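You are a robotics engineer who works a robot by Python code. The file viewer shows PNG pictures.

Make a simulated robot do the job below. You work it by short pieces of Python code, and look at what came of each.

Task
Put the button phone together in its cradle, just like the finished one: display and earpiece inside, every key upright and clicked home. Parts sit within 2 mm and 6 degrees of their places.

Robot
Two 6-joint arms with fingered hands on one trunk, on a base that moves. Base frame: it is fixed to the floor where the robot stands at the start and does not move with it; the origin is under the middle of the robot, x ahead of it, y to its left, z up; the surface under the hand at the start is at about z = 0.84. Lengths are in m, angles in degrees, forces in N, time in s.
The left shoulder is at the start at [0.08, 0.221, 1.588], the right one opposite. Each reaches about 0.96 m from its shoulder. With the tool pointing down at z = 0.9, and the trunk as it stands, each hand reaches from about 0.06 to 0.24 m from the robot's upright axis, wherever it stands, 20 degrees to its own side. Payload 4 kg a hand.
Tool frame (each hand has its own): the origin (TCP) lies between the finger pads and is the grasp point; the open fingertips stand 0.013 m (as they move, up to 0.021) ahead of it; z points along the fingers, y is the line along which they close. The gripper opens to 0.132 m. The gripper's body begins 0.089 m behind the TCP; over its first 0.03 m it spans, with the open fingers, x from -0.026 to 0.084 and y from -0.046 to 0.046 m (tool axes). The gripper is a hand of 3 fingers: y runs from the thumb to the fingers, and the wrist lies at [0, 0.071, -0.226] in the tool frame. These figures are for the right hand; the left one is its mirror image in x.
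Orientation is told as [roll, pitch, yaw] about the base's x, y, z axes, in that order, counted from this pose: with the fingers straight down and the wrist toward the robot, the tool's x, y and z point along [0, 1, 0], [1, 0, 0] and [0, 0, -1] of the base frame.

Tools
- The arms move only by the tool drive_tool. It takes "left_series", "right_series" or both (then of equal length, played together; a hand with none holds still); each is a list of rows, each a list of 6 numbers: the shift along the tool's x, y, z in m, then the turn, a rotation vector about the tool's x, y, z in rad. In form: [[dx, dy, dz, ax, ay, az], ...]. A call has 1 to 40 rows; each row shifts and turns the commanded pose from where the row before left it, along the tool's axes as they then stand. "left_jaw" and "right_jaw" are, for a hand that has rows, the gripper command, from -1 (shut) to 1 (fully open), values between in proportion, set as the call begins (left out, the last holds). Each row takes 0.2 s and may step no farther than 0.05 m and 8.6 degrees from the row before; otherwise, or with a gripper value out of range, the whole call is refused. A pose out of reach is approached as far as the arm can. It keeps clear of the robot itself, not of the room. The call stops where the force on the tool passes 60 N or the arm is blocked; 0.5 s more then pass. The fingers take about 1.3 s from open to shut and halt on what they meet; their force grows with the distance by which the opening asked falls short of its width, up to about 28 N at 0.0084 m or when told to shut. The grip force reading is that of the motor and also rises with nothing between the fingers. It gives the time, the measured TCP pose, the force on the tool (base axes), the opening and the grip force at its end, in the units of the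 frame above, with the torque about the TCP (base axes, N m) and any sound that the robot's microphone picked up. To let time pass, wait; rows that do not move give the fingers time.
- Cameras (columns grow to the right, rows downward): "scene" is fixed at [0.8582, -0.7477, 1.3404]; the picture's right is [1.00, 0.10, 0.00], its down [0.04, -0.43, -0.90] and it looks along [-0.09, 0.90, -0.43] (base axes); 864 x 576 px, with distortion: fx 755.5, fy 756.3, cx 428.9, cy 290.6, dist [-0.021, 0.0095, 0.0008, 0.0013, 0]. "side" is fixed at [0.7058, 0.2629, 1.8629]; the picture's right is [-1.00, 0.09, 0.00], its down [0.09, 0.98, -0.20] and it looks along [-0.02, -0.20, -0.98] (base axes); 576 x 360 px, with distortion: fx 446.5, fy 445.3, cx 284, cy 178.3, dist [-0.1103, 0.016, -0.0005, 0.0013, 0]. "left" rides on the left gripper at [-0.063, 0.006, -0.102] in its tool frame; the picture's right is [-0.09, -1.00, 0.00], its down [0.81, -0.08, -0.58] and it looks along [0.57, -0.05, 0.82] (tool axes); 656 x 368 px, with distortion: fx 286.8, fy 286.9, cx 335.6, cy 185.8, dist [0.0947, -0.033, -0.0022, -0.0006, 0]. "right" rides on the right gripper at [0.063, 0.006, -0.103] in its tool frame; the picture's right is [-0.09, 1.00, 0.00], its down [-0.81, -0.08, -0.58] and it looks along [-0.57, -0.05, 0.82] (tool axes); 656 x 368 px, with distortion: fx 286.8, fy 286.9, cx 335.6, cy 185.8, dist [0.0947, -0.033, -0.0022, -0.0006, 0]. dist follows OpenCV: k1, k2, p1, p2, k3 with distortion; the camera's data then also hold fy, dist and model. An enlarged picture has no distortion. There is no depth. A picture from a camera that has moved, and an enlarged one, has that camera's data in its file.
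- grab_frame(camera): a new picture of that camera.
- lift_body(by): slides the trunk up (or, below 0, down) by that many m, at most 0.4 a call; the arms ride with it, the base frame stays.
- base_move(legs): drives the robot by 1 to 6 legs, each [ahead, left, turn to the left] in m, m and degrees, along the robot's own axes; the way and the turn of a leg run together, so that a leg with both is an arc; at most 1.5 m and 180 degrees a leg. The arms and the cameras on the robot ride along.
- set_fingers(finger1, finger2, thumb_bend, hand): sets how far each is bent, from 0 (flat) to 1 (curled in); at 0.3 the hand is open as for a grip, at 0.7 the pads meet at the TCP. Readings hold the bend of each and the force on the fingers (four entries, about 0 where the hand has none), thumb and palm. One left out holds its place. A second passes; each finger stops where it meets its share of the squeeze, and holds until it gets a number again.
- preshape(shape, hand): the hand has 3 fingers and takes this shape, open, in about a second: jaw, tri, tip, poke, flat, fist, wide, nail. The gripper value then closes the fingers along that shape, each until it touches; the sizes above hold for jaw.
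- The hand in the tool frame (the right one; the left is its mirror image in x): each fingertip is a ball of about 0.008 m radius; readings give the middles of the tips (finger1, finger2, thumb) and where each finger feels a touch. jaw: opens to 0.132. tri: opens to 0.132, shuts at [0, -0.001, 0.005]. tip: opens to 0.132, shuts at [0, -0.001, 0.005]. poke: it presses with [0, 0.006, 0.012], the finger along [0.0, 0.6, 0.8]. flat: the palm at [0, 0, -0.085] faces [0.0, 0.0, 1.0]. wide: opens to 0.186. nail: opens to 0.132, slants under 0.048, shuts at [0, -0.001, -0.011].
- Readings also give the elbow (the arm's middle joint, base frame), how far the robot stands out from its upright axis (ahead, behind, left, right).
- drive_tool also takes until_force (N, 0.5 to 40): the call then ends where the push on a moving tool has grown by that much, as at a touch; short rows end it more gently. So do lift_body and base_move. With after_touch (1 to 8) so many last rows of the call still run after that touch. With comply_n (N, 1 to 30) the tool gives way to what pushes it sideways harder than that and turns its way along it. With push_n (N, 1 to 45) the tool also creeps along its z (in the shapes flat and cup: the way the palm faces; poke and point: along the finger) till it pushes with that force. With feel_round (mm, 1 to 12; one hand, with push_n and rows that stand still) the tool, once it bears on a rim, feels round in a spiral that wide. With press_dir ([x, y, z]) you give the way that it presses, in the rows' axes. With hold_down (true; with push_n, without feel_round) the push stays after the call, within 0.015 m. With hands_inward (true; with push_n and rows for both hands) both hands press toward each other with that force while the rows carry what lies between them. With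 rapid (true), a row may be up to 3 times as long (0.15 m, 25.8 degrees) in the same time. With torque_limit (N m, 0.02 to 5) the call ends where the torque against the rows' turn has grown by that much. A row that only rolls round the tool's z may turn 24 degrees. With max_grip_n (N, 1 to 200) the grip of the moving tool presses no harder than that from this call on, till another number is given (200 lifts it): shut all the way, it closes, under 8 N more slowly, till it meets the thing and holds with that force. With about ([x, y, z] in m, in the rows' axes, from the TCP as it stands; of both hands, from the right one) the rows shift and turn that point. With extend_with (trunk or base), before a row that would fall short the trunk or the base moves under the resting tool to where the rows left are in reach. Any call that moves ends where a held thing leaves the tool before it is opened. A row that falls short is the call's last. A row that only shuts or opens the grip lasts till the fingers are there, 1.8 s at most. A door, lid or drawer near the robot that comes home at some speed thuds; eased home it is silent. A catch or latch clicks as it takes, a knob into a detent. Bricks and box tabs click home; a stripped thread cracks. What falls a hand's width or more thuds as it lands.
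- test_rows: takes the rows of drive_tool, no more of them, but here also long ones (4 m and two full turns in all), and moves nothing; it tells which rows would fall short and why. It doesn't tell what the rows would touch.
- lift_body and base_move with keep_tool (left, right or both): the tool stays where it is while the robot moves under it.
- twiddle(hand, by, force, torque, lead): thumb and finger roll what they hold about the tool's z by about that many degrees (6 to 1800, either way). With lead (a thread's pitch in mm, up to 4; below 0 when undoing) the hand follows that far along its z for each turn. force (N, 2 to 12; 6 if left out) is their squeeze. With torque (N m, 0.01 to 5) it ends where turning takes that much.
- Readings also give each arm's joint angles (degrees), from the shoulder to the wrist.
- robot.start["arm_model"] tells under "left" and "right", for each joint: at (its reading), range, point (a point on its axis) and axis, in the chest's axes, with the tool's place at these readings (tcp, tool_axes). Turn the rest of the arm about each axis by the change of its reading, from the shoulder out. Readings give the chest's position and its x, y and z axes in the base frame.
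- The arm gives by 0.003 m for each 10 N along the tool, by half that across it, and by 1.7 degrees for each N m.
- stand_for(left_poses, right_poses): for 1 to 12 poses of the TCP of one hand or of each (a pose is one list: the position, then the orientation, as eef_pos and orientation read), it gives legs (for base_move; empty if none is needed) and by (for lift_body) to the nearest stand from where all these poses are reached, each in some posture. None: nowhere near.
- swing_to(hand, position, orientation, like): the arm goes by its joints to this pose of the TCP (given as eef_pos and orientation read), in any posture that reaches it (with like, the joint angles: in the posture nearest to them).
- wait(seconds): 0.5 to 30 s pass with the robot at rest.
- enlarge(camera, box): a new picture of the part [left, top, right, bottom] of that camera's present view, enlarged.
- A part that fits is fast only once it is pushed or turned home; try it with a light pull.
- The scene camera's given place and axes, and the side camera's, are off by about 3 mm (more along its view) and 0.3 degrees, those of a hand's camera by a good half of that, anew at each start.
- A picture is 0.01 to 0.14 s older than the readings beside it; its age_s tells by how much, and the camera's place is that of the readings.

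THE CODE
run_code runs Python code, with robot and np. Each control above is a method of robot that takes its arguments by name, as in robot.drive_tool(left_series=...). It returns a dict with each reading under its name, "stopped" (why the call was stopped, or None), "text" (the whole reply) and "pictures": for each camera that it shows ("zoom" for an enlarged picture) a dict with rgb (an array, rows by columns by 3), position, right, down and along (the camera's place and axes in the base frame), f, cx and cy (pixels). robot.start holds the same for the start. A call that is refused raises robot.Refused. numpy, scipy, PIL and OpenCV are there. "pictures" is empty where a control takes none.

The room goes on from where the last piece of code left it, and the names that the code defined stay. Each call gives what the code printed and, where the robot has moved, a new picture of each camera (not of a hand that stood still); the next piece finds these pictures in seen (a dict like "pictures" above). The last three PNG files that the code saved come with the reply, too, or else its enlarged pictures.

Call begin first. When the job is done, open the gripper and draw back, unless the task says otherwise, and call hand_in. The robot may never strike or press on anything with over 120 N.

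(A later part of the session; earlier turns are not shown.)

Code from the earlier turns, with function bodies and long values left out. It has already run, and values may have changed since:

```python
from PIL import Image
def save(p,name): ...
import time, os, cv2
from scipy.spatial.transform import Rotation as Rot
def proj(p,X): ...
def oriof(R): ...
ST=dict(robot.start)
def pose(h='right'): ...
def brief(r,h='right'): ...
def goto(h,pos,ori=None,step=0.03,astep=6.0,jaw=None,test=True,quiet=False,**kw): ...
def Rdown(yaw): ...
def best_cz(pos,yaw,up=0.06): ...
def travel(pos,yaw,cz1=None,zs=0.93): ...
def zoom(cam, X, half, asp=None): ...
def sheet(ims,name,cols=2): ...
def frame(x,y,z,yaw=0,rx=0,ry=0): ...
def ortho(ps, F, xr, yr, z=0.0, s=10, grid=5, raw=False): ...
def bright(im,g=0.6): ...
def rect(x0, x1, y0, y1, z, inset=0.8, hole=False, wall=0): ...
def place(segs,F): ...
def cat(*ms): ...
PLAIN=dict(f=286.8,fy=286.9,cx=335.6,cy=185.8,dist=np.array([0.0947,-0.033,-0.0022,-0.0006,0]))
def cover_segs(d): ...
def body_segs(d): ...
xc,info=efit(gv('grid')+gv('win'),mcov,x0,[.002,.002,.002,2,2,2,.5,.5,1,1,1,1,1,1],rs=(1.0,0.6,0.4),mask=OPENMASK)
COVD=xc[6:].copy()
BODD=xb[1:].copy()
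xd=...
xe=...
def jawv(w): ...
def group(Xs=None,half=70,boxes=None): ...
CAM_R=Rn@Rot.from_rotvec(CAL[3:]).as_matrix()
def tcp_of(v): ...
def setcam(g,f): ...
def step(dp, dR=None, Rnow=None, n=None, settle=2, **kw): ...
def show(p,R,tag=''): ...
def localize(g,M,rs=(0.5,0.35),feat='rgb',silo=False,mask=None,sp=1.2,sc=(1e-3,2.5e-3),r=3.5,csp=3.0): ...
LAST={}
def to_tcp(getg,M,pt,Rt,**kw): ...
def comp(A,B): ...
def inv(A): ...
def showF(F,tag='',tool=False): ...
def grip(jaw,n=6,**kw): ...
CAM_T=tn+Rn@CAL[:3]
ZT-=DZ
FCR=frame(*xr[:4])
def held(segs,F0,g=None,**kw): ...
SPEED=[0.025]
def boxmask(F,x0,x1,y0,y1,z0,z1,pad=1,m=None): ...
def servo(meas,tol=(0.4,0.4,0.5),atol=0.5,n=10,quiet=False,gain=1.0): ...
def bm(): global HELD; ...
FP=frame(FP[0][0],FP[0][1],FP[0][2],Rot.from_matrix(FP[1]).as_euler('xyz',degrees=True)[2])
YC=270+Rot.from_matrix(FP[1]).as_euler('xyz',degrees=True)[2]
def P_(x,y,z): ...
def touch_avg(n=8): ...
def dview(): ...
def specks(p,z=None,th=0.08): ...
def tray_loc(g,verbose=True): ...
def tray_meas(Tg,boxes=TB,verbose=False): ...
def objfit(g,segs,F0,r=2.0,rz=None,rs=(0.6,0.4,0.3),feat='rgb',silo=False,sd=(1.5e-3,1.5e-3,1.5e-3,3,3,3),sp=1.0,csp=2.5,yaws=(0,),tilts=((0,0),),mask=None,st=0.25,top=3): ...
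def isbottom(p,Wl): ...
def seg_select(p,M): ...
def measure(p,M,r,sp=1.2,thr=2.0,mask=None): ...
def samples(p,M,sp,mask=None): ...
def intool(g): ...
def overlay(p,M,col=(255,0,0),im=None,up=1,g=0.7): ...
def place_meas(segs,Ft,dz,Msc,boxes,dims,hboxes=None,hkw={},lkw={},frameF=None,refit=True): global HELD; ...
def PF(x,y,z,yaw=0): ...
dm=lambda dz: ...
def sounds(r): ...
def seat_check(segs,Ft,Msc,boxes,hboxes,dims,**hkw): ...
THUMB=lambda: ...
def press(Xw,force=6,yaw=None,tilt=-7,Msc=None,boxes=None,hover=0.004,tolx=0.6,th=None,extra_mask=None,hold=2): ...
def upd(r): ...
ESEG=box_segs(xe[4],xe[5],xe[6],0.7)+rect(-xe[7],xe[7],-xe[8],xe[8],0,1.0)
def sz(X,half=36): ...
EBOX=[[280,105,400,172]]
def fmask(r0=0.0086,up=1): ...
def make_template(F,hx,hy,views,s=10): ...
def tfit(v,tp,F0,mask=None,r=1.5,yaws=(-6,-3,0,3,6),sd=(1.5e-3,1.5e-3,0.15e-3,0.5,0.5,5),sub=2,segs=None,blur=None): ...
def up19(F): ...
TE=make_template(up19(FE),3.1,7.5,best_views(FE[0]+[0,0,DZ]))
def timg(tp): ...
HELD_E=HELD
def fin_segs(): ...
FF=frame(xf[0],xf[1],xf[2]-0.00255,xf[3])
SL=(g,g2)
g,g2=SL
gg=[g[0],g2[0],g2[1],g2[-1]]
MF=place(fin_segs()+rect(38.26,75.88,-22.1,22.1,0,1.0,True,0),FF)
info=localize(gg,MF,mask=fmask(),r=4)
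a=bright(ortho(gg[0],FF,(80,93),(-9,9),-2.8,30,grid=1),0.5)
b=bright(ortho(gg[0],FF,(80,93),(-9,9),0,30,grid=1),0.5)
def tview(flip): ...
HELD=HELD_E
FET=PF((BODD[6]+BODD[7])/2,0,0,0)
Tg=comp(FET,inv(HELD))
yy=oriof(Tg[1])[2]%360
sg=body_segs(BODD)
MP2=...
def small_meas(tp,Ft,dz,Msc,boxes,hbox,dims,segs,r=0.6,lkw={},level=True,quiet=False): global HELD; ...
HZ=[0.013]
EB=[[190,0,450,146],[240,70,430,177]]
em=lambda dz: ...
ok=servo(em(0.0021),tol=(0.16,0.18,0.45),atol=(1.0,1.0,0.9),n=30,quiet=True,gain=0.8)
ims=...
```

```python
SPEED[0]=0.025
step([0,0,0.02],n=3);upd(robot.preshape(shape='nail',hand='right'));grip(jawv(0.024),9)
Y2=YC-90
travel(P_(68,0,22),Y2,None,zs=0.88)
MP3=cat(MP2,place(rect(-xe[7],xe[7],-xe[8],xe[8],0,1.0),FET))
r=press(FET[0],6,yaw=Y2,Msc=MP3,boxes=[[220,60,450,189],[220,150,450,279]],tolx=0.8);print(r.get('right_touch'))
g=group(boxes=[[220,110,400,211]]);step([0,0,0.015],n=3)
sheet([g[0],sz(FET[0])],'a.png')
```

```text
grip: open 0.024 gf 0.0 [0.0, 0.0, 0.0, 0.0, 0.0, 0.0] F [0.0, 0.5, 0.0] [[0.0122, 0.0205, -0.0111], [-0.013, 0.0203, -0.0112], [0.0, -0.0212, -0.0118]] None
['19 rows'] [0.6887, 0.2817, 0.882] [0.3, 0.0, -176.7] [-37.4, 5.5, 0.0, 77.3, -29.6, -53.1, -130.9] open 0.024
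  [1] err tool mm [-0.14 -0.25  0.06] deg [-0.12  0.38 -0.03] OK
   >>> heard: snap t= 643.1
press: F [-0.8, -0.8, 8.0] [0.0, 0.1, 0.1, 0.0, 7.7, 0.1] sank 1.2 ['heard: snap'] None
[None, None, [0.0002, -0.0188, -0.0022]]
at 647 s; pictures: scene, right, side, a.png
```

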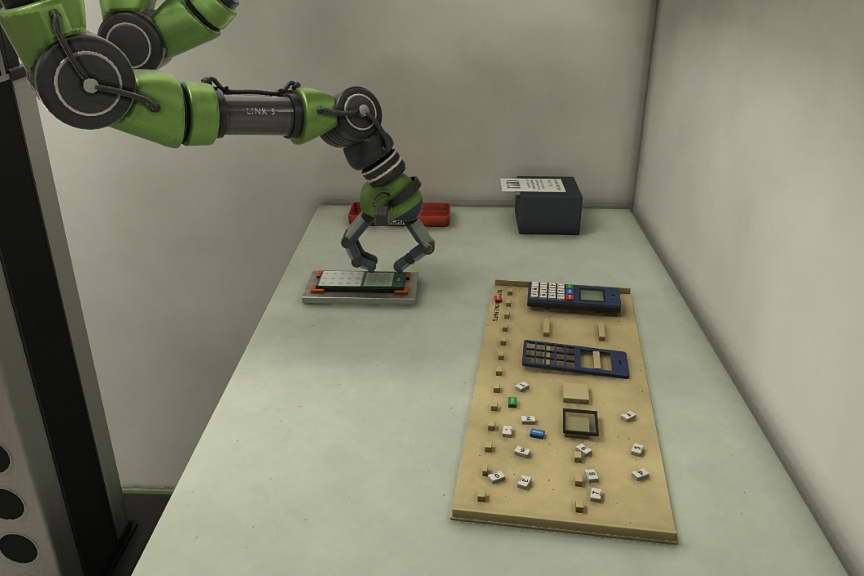

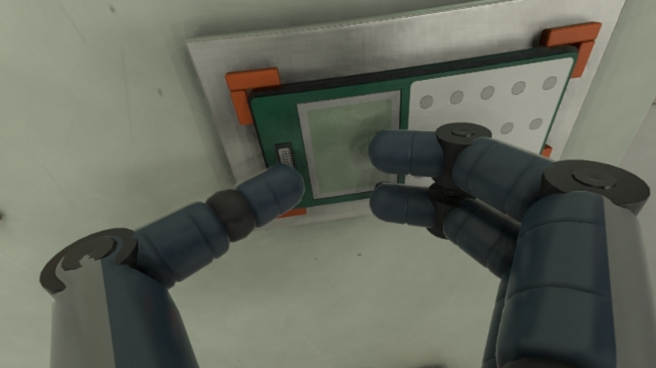

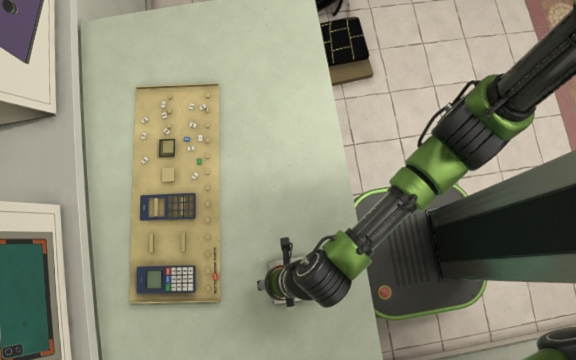

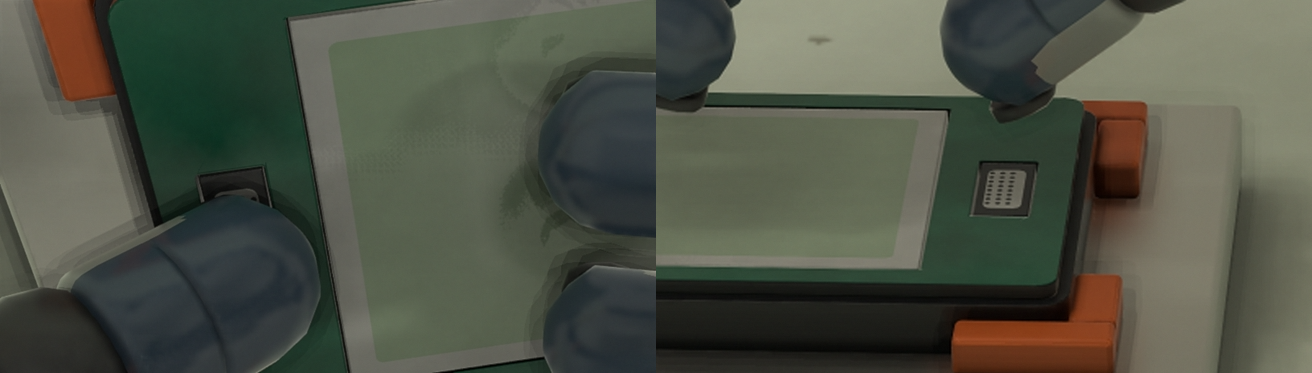

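```python
step([0,0,0.015],n=2);upd(robot.preshape(shape='jaw',hand='right'));grip(jawv(0.066),7,max_grip_n=5)
FCV=frame(*xc[:6]);CSEG=cover_segs(COVD);MC=place(CSEG,FCV)
YV=270+xc[3];pt=FCV[0]+FCV[1]@[0.005,0,0];pt[2]=ZT+0.0146;Rt=Rdown(YV)
travel(pt+[0,0,0.018],YV,best_cz(pt,YV,0.04)[0],zs=0.90)
VB=[[200,0,470,151],[225,110,445,233]]
mk=fmask()
servo(to_tcp(lambda:group(boxes=VB),MC,pt+[0,0,0.012],Rt,mask=mk),tol=(1.0,0.6,1.0),atol=0.35)
r=step([0,0,-0.010],n=4,until_force=2.5)
servo(to_tcp(lambda:group(boxes=VB),MC,pt+[0,0,0.0002],Rt,mask=mk),tol=(1.0,0.6,0.35),atol=0.5,n=8)
print(ST['right_force'],ST['right_finger forces']);HELD=comp(inv(LAST['tcp']),FCV);showF(HELD,'cover in tool',True)
sheet([overlay(w,MC) for w in LAST['g']]+[sz(pt,60)],'a.png')
```

```text
grip: open 0.0659 gf 0.0 [0.0, 0.0, 0.1, 0.0, 0.1, 0.0] F [0.9, -0.7, -0.1] [[0.0126, 0.0412, 0.0051], [-0.0116, 0.0412, 0.0049], [-0.0008, -0.0423, 0.0046]] None
['49 rows', 'trunk 1.40', '6 rows'] [0.932, 0.0945, 0.8767] [-0.3, -0.1, -93.4] [2.3, 41.4, 0.0, 48.4, 39.8, -87.0, 93.6] open 0.0659
  [0] err tool mm [1.4  0.52 5.74] deg [ 0.13 -0.32  0.15] 
  [1] err tool mm [-0.06 -0.08 -0.9 ] deg [0.08 0.15 0.21] OK
  [0] err tool mm [-1.   -0.71  1.41] deg [0.08 0.15 0.19] 
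  [1] err tool mm [ 0.73  0.03 -0.34] deg [0.09 0.16 0.18] OK
[-0.2, 0.4, 0.2] [0.2, 0.1, 0.0, 0.0, 0.0, 0.0]
cover in tool [-4.28  0.03  5.13] [0.11 3.13 0.18]
at 670 s; pictures: scene, right, left, side, a.png
```

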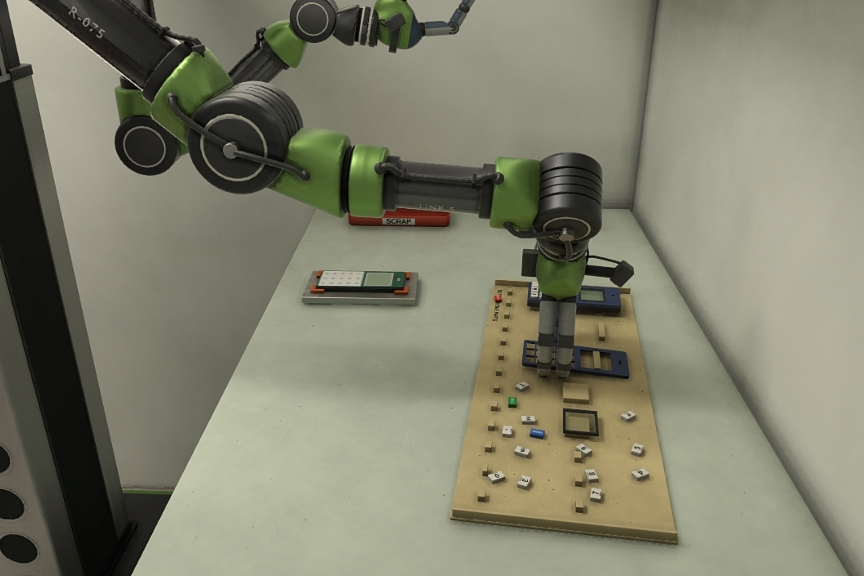

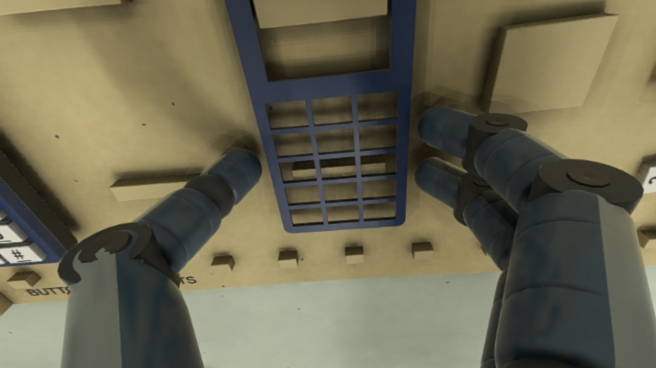

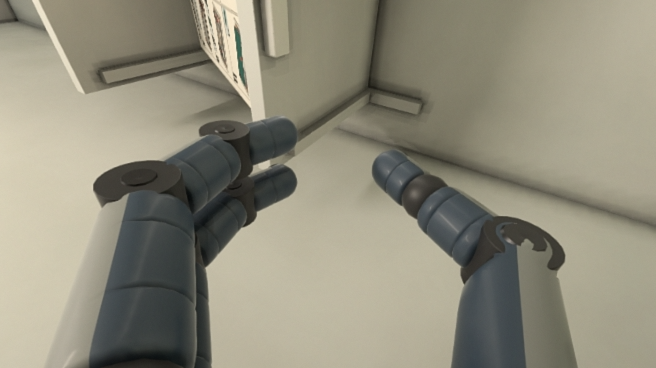

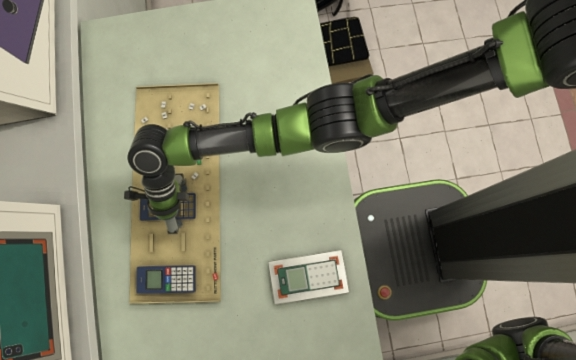

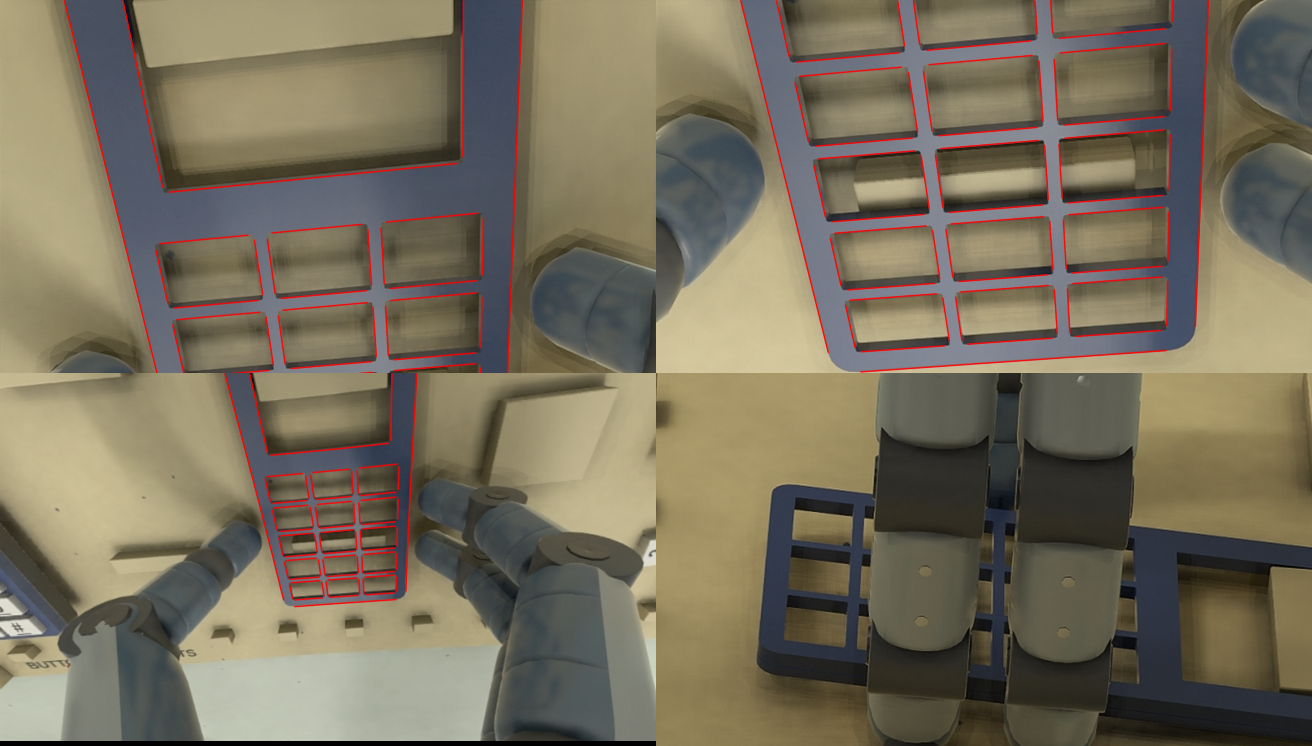

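```python
r=grip(-1,9,max_grip_n=5);print(r.get('right_touch'))
cview=lambda:group(boxes=VB)
HELD=held(CSEG,HELD,cview(),r=1.5,rz=1.5)
r=step([0,0,0.003],n=3);brief(r);print(r['right_finger forces'],r.get('right_touch'))
HELD=held(CSEG,HELD,cview(),r=1.5,rz=3,tilts=((0,0),(0,2),(-2,0)))
r=step([0,0,0.003],n=3);brief(r)
HELD=held(CSEG,HELD,cview(),r=1.5,rz=3,tilts=((0,0),(0,2),(-2,0)))
upd(robot.wait(seconds=4))
HELD=held(CSEG,HELD,cview(),r=1.5,rz=3,tilts=((0,0),(0,2),(-2,0)))
sheet([overlay(w,place(CSEG,HELD)) for w in LAST['gt'][:2]]+[sz(pt+[0.03,0,0],75)],'a.png')
```

```text
grip: open 0.0557 gf 4.8 [1.9, 2.8, 0.0, 0.0, 4.6, 0.1] F [-0.2, 0.0, 0.6] [[0.0127, 0.0366, 0.0053], [-0.012, 0.0353, 0.0049], [0.0004, -0.0369, 0.004]] None
[[0.0103, 0.0305, 0.0061], [-0.0118, 0.0308, 0.0064], [-0.0004, -0.0304, 0.006]]
held (1.00,1008) [-4.19  0.3   5.18] [-0.25  3.01  0.06]
t=673.1 right [0.9331, 0.0942, 0.8609] [0.1, -0.1, -93.4] F [0.5, 0.4, -0.4] open 0.0561 gf 5.0 stop: None
[1.7, 2.6, 0.1, 0.0, 4.0, 0.0] [[0.0116, 0.0295, 0.0071], [-0.0131, 0.0296, 0.0061], [0.0008, -0.0296, 0.0072]]
held (0.99,998) [-4.21  0.22  5.58] [-0.69  3.35  0.01]
t=674.2 right [0.9339, 0.0933, 0.8634] [0.2, -0.1, -93.4] F [-0.6, -0.7, -0.1] open 0.0561 gf 5.2 stop: None
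held (1.00,998) [-4.21  0.22  5.57] [-0.69  3.36  0.01]
held (1.00,1000) [-4.21  0.22  5.58] [-0.69  3.36  0.01]
at 678 s; pictures: scene, right, side, a.png
```

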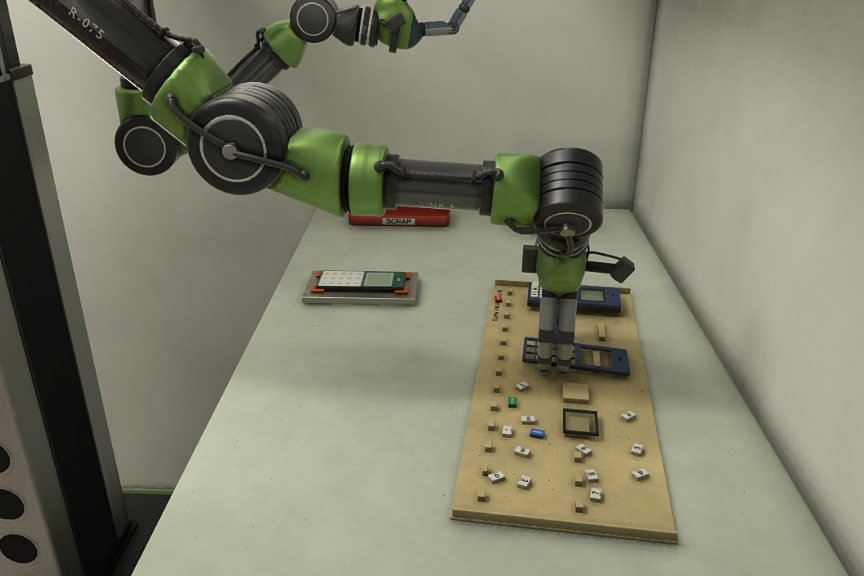

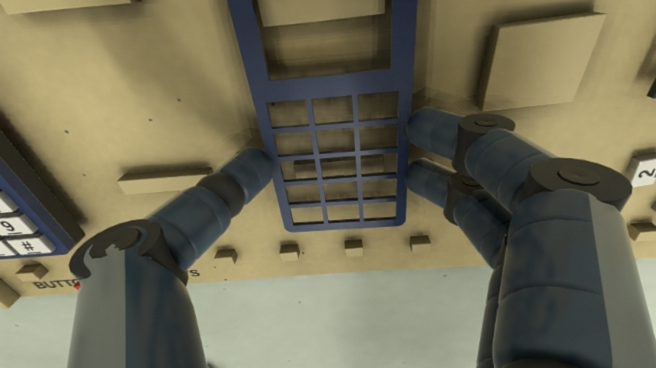

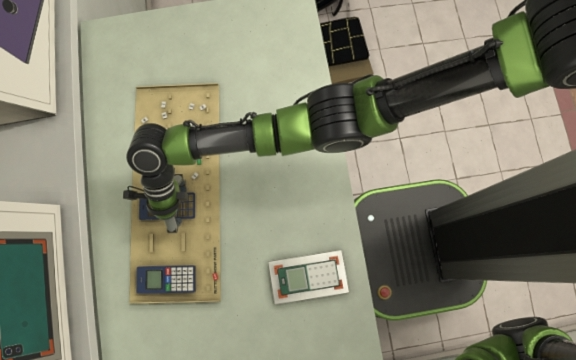

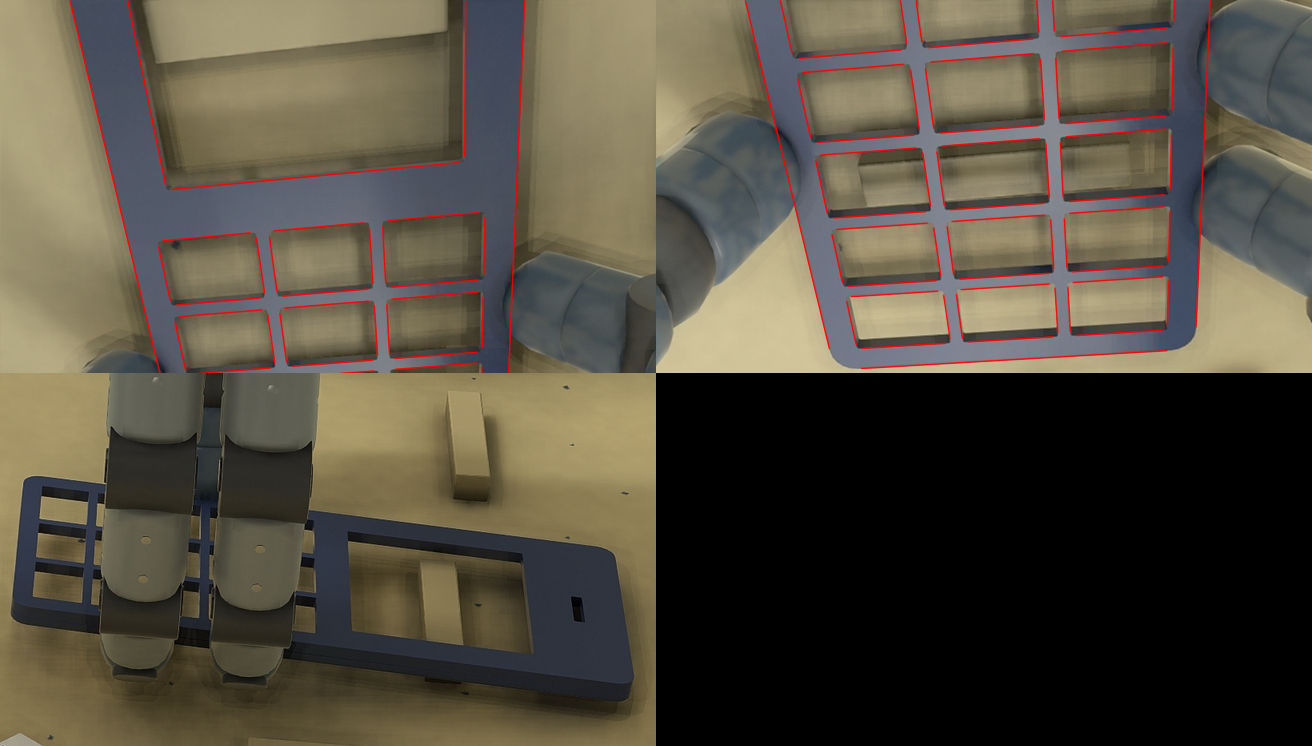

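```python
def dome_segs(r=2.68):
    s=[]
    for i in range(5):
        for j in range(3):
            cx,cy=(i-2)*12.5,(j-1)*17.47
            for k in range(10):
                a=k*np.pi/5;c=np.array([cx+r*np.cos(a),cy+r*np.sin(a)]);t=np.array([-np.sin(a),np.cos(a)])*0.25
                s.append(((*(c-t),0),(*(c+t),0),(0,0,0),0))
    return s
def cover_mask(F,m0):
    q=dict(PLAIN,position=CAM_T,right=CAM_R[:,0],down=CAM_R[:,1],along=CAM_R[:,2])
    m=boxmask(F,-34.5,60,-29.8,29.8,-4.6,0,1)
    def poly(x0,x1,y0,y1,z):
        uv=proj(q,np.array([[x0,y0,z],[x1,y0,z],[x1,y1,z],[x0,y1,z]])/1000@F[1].T+F[0]);o=np.zeros((368,656),np.uint8)
        cv2.fillConvexPoly(o,np.round(uv*16).astype(np.int32),1,8,4);return o
    H=[((i-2)*12.5-4.7,(i-2)*12.5+4.7,(j-1)*17.47-7.2,(j-1)*17.47+7.2) for i in range(5) for j in range(3)]+[(38.3,75,-21.5,21.5)]
    for h in H: m[(poly(*h,0)&poly(*h,-2.7))>0]=0
    return m|m0
FDS=LAST['seat']
MP4=cat(place(dome_segs(),FP),place(rect(-xd[7],xd[7],-xd[8],xd[8],0,2.0),FDS))
FCT=PF(0,0,2.6)
def cover_meas(dz,r=2.5):
    def meas():
        global HELD
        g=cview();mk=fmask();gt=intool(g);HELD,i1=objfit(gt,CSEG,HELD,mask=mk,r=0,rs=(0.8,0.4),sp=1.5);LAST['gt']=gt
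        info=localize(g,MP4,mask=cover_mask(HELD,mk),r=r,csp=1.5,sp=1.0)
        p,R=tcp_of(g[0]);LAST['g']=g;LAST['tcp']=(p,R)
        rel=comp(inv(FCT),comp((p,R),HELD));e=Rot.from_matrix(rel[1]).as_euler('xyz',degrees=True);c=rel[0]+rel[1]@[0.031,0,0]-[0.031,0,0];LAST['off']=c*1000
        print('   cover centre off',(c*1000).round(2),e.round(2),'fit %.2f/%d %.2f'%(info['inl'],info['n'],i1['inl']),'F',ST['right_force'],np.array(ST['right_finger forces'])[[0,1,4]])
        if info['inl']<0.5: raise RuntimeError('weak')
        Tg=comp((FCT[0]+[0,0,dz],FCT[1]),inv(HELD));return Tg[0]-p,Tg[1]@R.T,R
    return meas
SPEED[0]=0.0125
step([0,0,0.025],n=5)
Tg=comp(FCT,inv(HELD));show(*Tg);yy=oriof(Tg[1])[2]%360
travel(Tg[0]+[0,0,0.022],yy,1.45,zs=0.90)
HELD=held(CSEG,HELD,cview(),r=1.5,rz=2,tilts=((0,0),(0,2),(-2,0)))
Tg=comp(FCT,inv(HELD));goto('right',Tg[0]+[0,0,0.009],Tg[1],step=0.004,astep=1)
cover_meas(0.005,3.5)()
sheet([overlay(w,MP4,(255,255,0)) for w in LAST['g'][:2]],'a.png');save(zoom('scene',FCR[0],65),'b.png')
```

```text
[624.84 278.77 868.76] [  3.36   0.69 -86.55]
['2 rows', 'trunk 1.45', '32 rows'] [0.6249, 0.2817, 0.8913] [0.1, 0.0, -86.8] [-28.5, -0.7, 0.0, 104.5, 34.5, -83.0, 120.9] open 0.0558
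held (0.99,994) [-4.2   0.14  5.87] [-0.9   4.17 -0.04]
t=690.3 right [0.6241, 0.2771, 0.8778] [3.9, 1.1, -86.7] F [-0.4, 0.9, 0.4] open 0.0558 gf 4.8 stop: None
   cover centre off [-0.88  0.61  7.94] [ 0.    0.17 -0.21] fit 0.89/233 0.95 F [-0.4, 0.9, 0.4] [1.6 2.4 3.7]
at 690 s; pictures: scene, right, left, side, a.png, b.png
```

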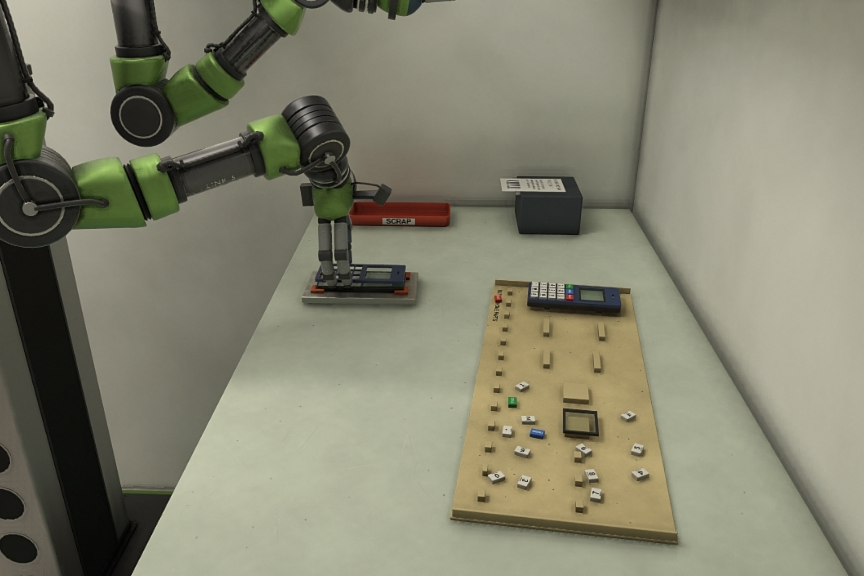

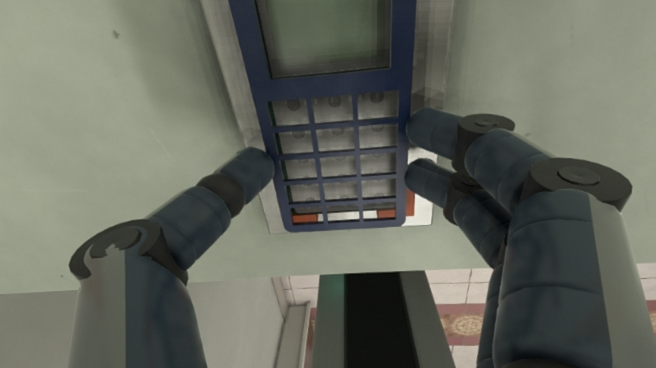

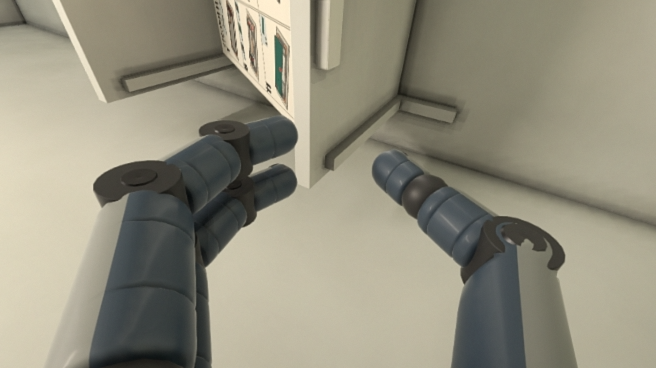

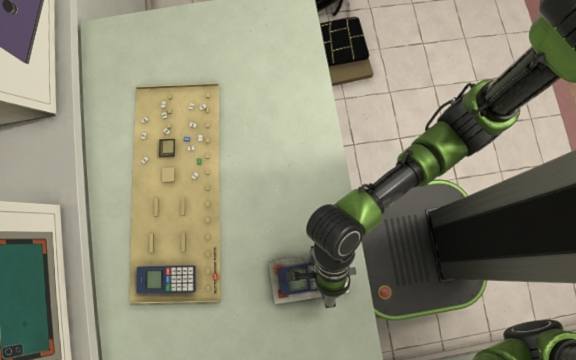

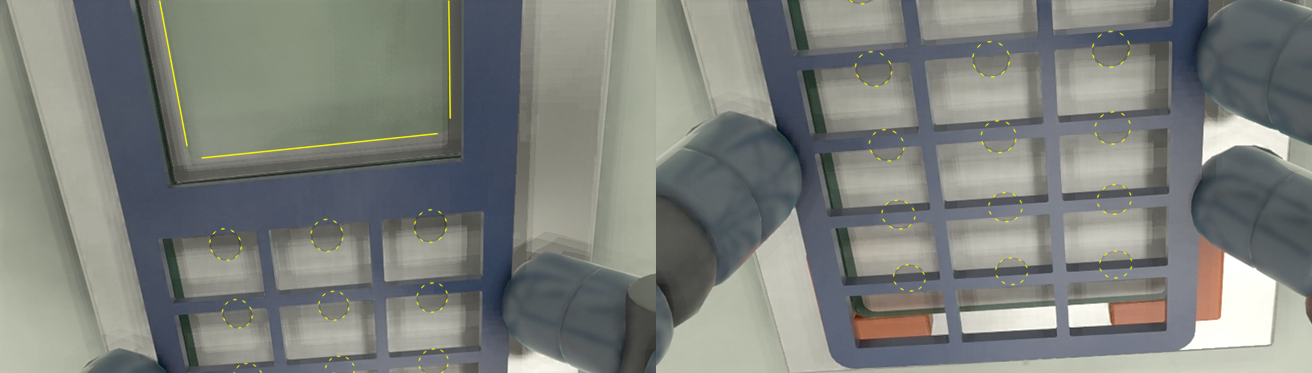

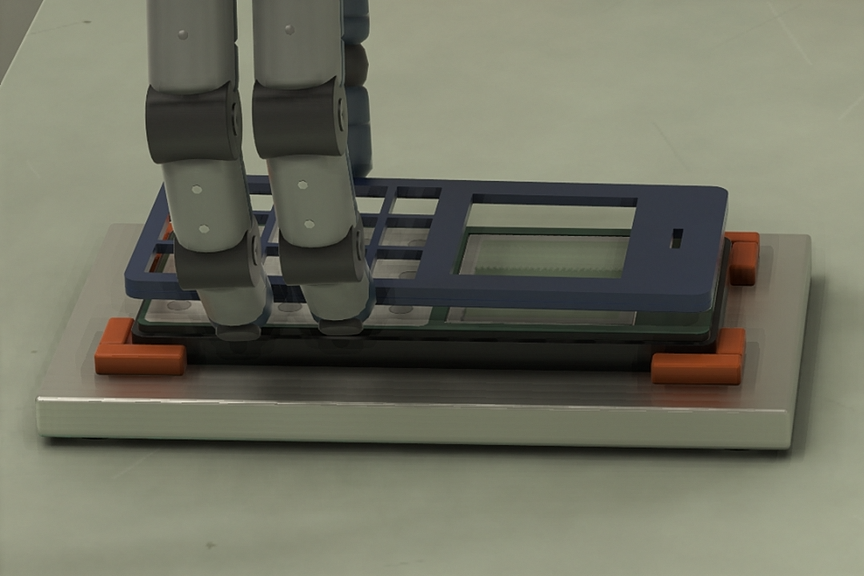

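```python
import inspect
print(pose())
```

```text
(array([0.6241, 0.2771, 0.8778]), array([[ 0.9961,  0.0576,  0.0668],
       [ 0.0561, -0.9982,  0.023 ],
       [ 0.068 , -0.0192, -0.9975]]))
at 690 s; pictures: none, as the robot has not moved
```

```python
ok=servo(cover_meas(0.0035),tol=(0.25,0.25,0.6),atol=(0.5,0.3,0.2),quiet=True,n=8);print(ok)
g=LAST['g'];sheet([bright(v['rgb']) if False else v['rgb'] for v in g],'a.png',2)
```

```text
cover centre off [-0.88  0.6   7.94] [ 0.02  0.15 -0.22] fit 0.88/235 0.95 F [-0.4, 0.9, 0.4] [1.6 2.4 3.7]
   cover centre off [ 0.19 -0.86  3.13] [-0.04 -0.17  0.16] fit 0.85/409 0.97 F [-0.6, 0.3, 0.2] [1.6 2.3 3.7]
   cover centre off [-0.07 -0.33  3.35] [-0.02 -0.09  0.12] fit 0.87/387 0.97 F [-0.8, 0.2, 0.6] [1.6 2.4 3.6]
   cover centre off [-0.21  0.03  3.73] [ 0.06 -0.01  0.05] fit 0.90/358 0.97 F [0.2, -0.4, 0.3] [1.7 2.5 3.6]
  [3] err tool mm [0.19 0.   0.24] deg [-0.06  0.01 -0.05] OK
True
at 692 s; pictures: scene, right, side, a.png
```

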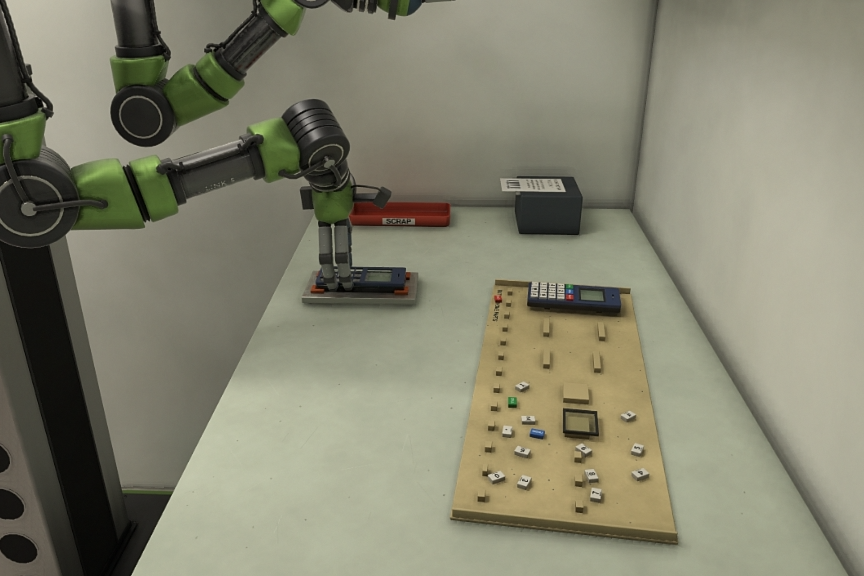

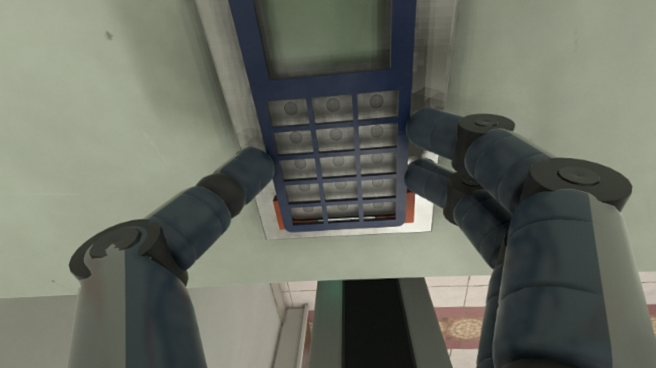

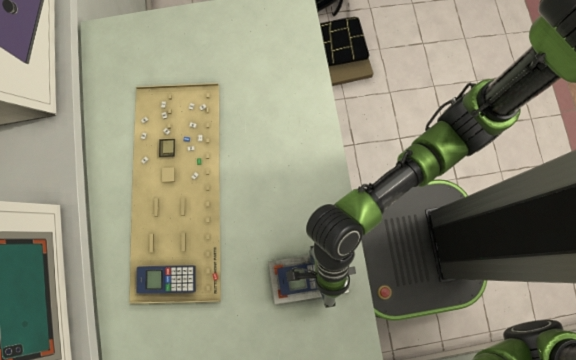

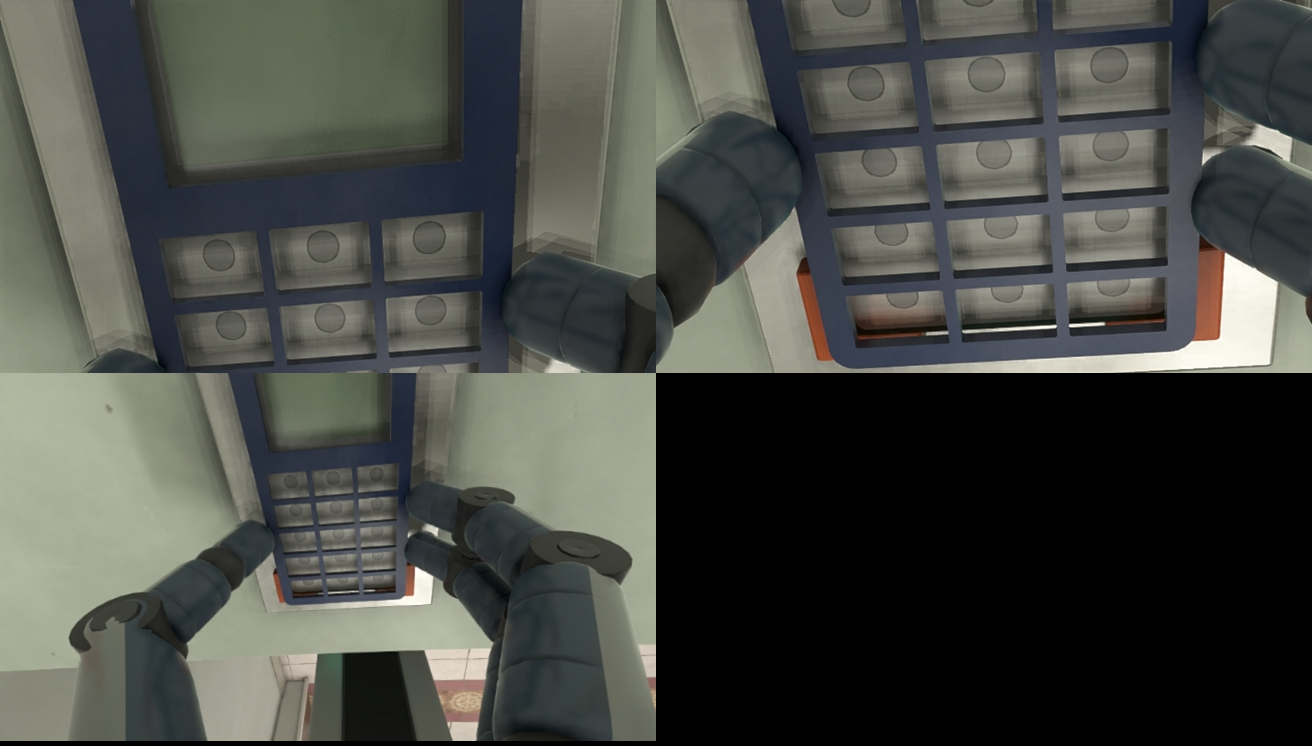

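```python
ok=servo(cover_meas(0.0022,r=1.5),tol=(0.22,0.22,0.5),atol=(0.5,0.35,0.2),quiet=True,n=8);print(ok)
if ok:
    r=step([0,0,-0.0015],n=3);cover_meas(0.0,r=1.5)()
g=LAST['g'];sheet([v['rgb'] for v in g],'a.png',2)
```

```text
cover centre off [ 0.02 -0.01  4.31] [ 0.08 -0.24  0.02] fit 0.69/370 0.98 F [0.2, -0.4, 0.3] [1.7 2.5 3.6]
   cover centre off [0.53 0.72 2.16] [-0.   -0.03  0.1 ] fit 0.92/430 0.97 F [0.0, 0.4, 0.2] [1.5 2.4 3.6]
   cover centre off [-0.41  0.24  0.92] [0.04 0.16 0.03] fit 0.92/413 0.96 F [-0.2, -0.1, -1.8] [1.6 2.4 3.6]
   cover centre off [-0.47 -0.31  2.64] [0.1  0.23 0.01] fit 0.96/378 0.96 F [-0.3, 0.5, 1.7] [1.7 2.4 3.5]
   cover centre off [0.43 0.   1.83] [0.03 0.45 0.01] fit 0.91/425 0.97 F [-0.2, -1.1, 0.3] [1.5 2.4 3.6]
   cover centre off [-0.63  0.31  2.4 ] [-0.02  0.26  0.06] fit 0.96/340 0.96 F [-0.5, 0.3, 0.0] [1.6 2.3 3.6]
   cover centre off [0.25 0.07 1.48] [0.01 0.08 0.02] fit 0.89/420 0.96 F [-0.3, -0.4, -0.2] [1.6 2.4 3.5]
   cover centre off [ 0.31 -0.18  1.83] [ 0.09 -0.23 -0.04] fit 0.92/419 0.96 F [-0.4, 0.5, -0.6] [1.6 2.5 3.4]
  [7] err tool mm [-0.25 -0.18 -0.49] deg [-0.11  0.22  0.04] 
False
at 698 s; pictures: scene, side, a.png
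```

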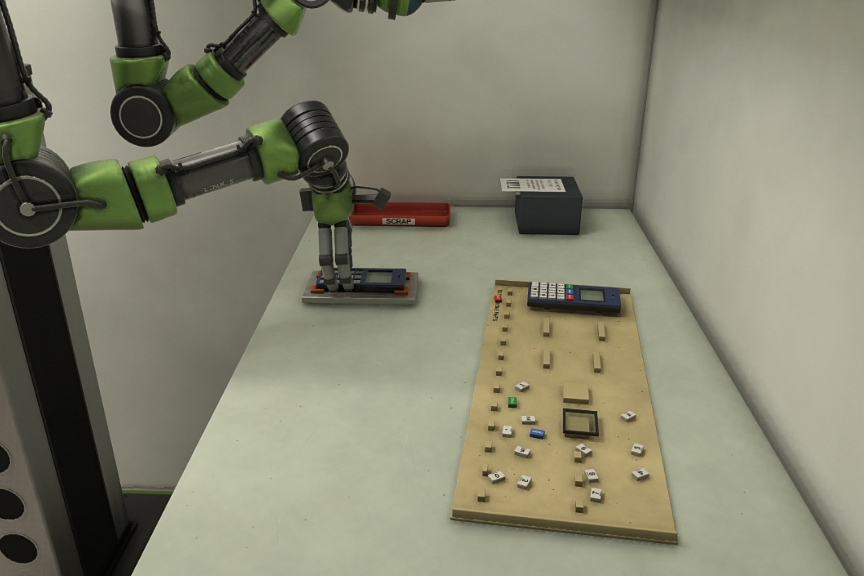

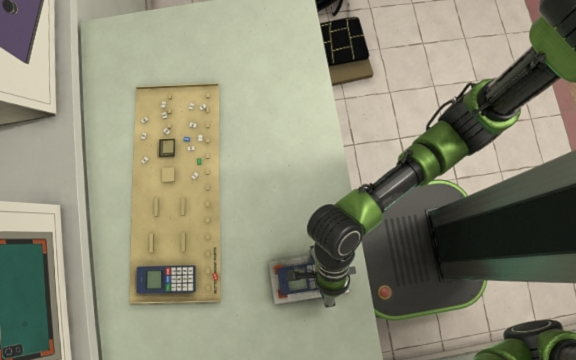

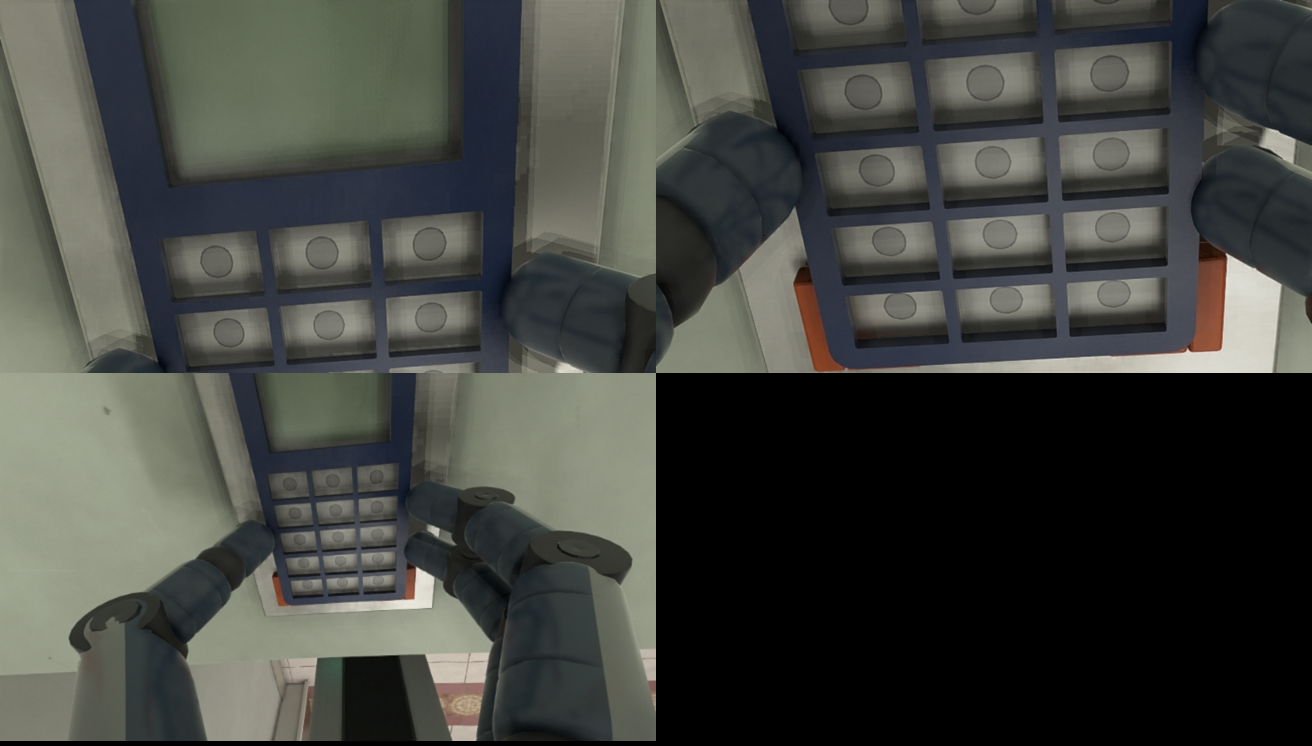

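```python
r=step([-0.0002,0.0001,-0.0018],n=3);cover_meas(0.0,r=1.0)()
showF(HELD,'held',True)
```

```text
cover centre off [0.23 0.19 1.05] [-0.01  0.01  0.04] fit 0.89/423 0.95 F [-0.3, -0.5, -0.2] [1.6 2.4 3.5]
held [-4.17  0.11  5.92] [-1.04  4.51 -0.08]
at 699 s; pictures: scene, side, 1473_zoom.png, 1474_zoom.png
```

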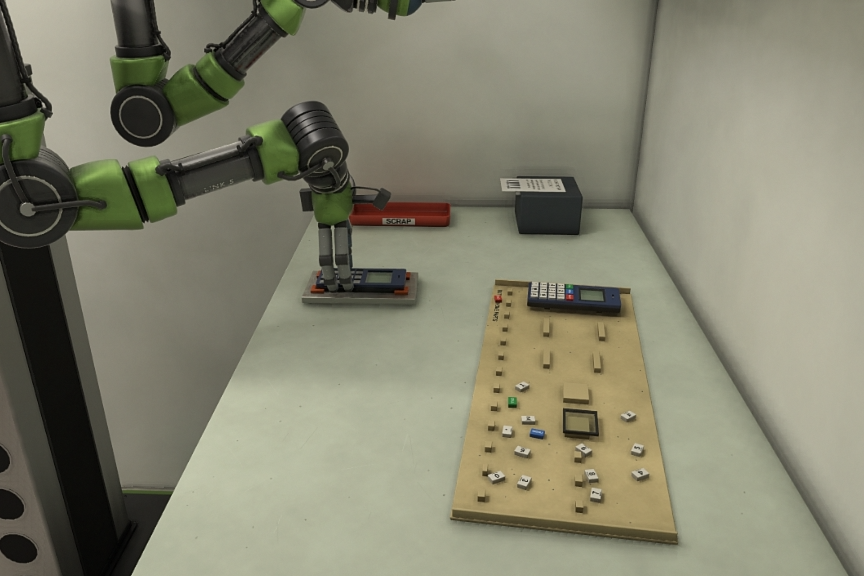

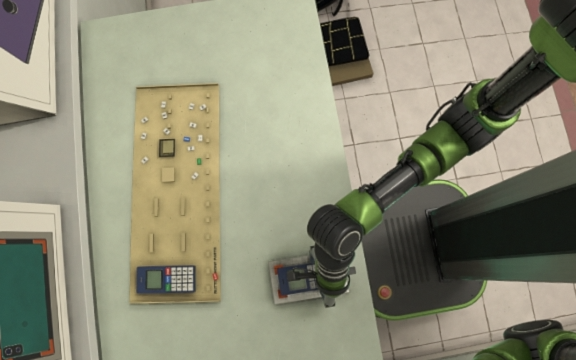

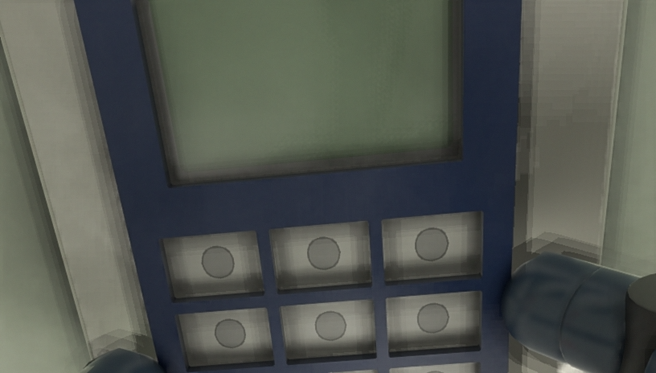

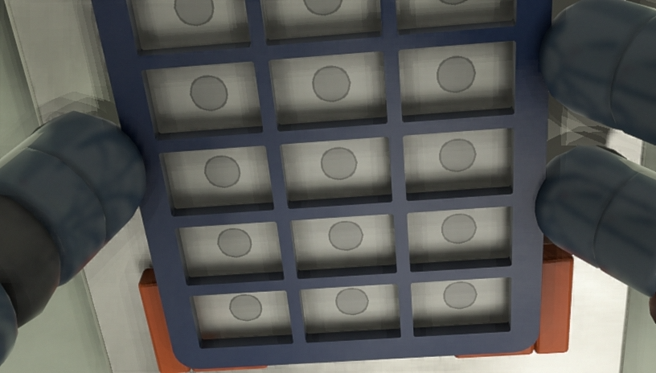

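```python
r=step([-0.0002,-0.0001,-0.0012],n=3);cover_meas(0.0,r=1.0)()
showF(HELD,'held',True);print(ST['right_force'])
```

```text
cover centre off [ 0.2  -0.05 -0.09] [-0.21 -0.06  0.09] fit 0.91/423 0.96 F [-0.5, 0.5, 0.1] [1.5 2.4 3.4]
held [-4.18  0.07  6.  ] [-1.15  4.6  -0.08]
[-0.5, 0.5, 0.1]
at 700 s; pictures: scene, side, 1478_zoom.png, 1479_zoom.png
```

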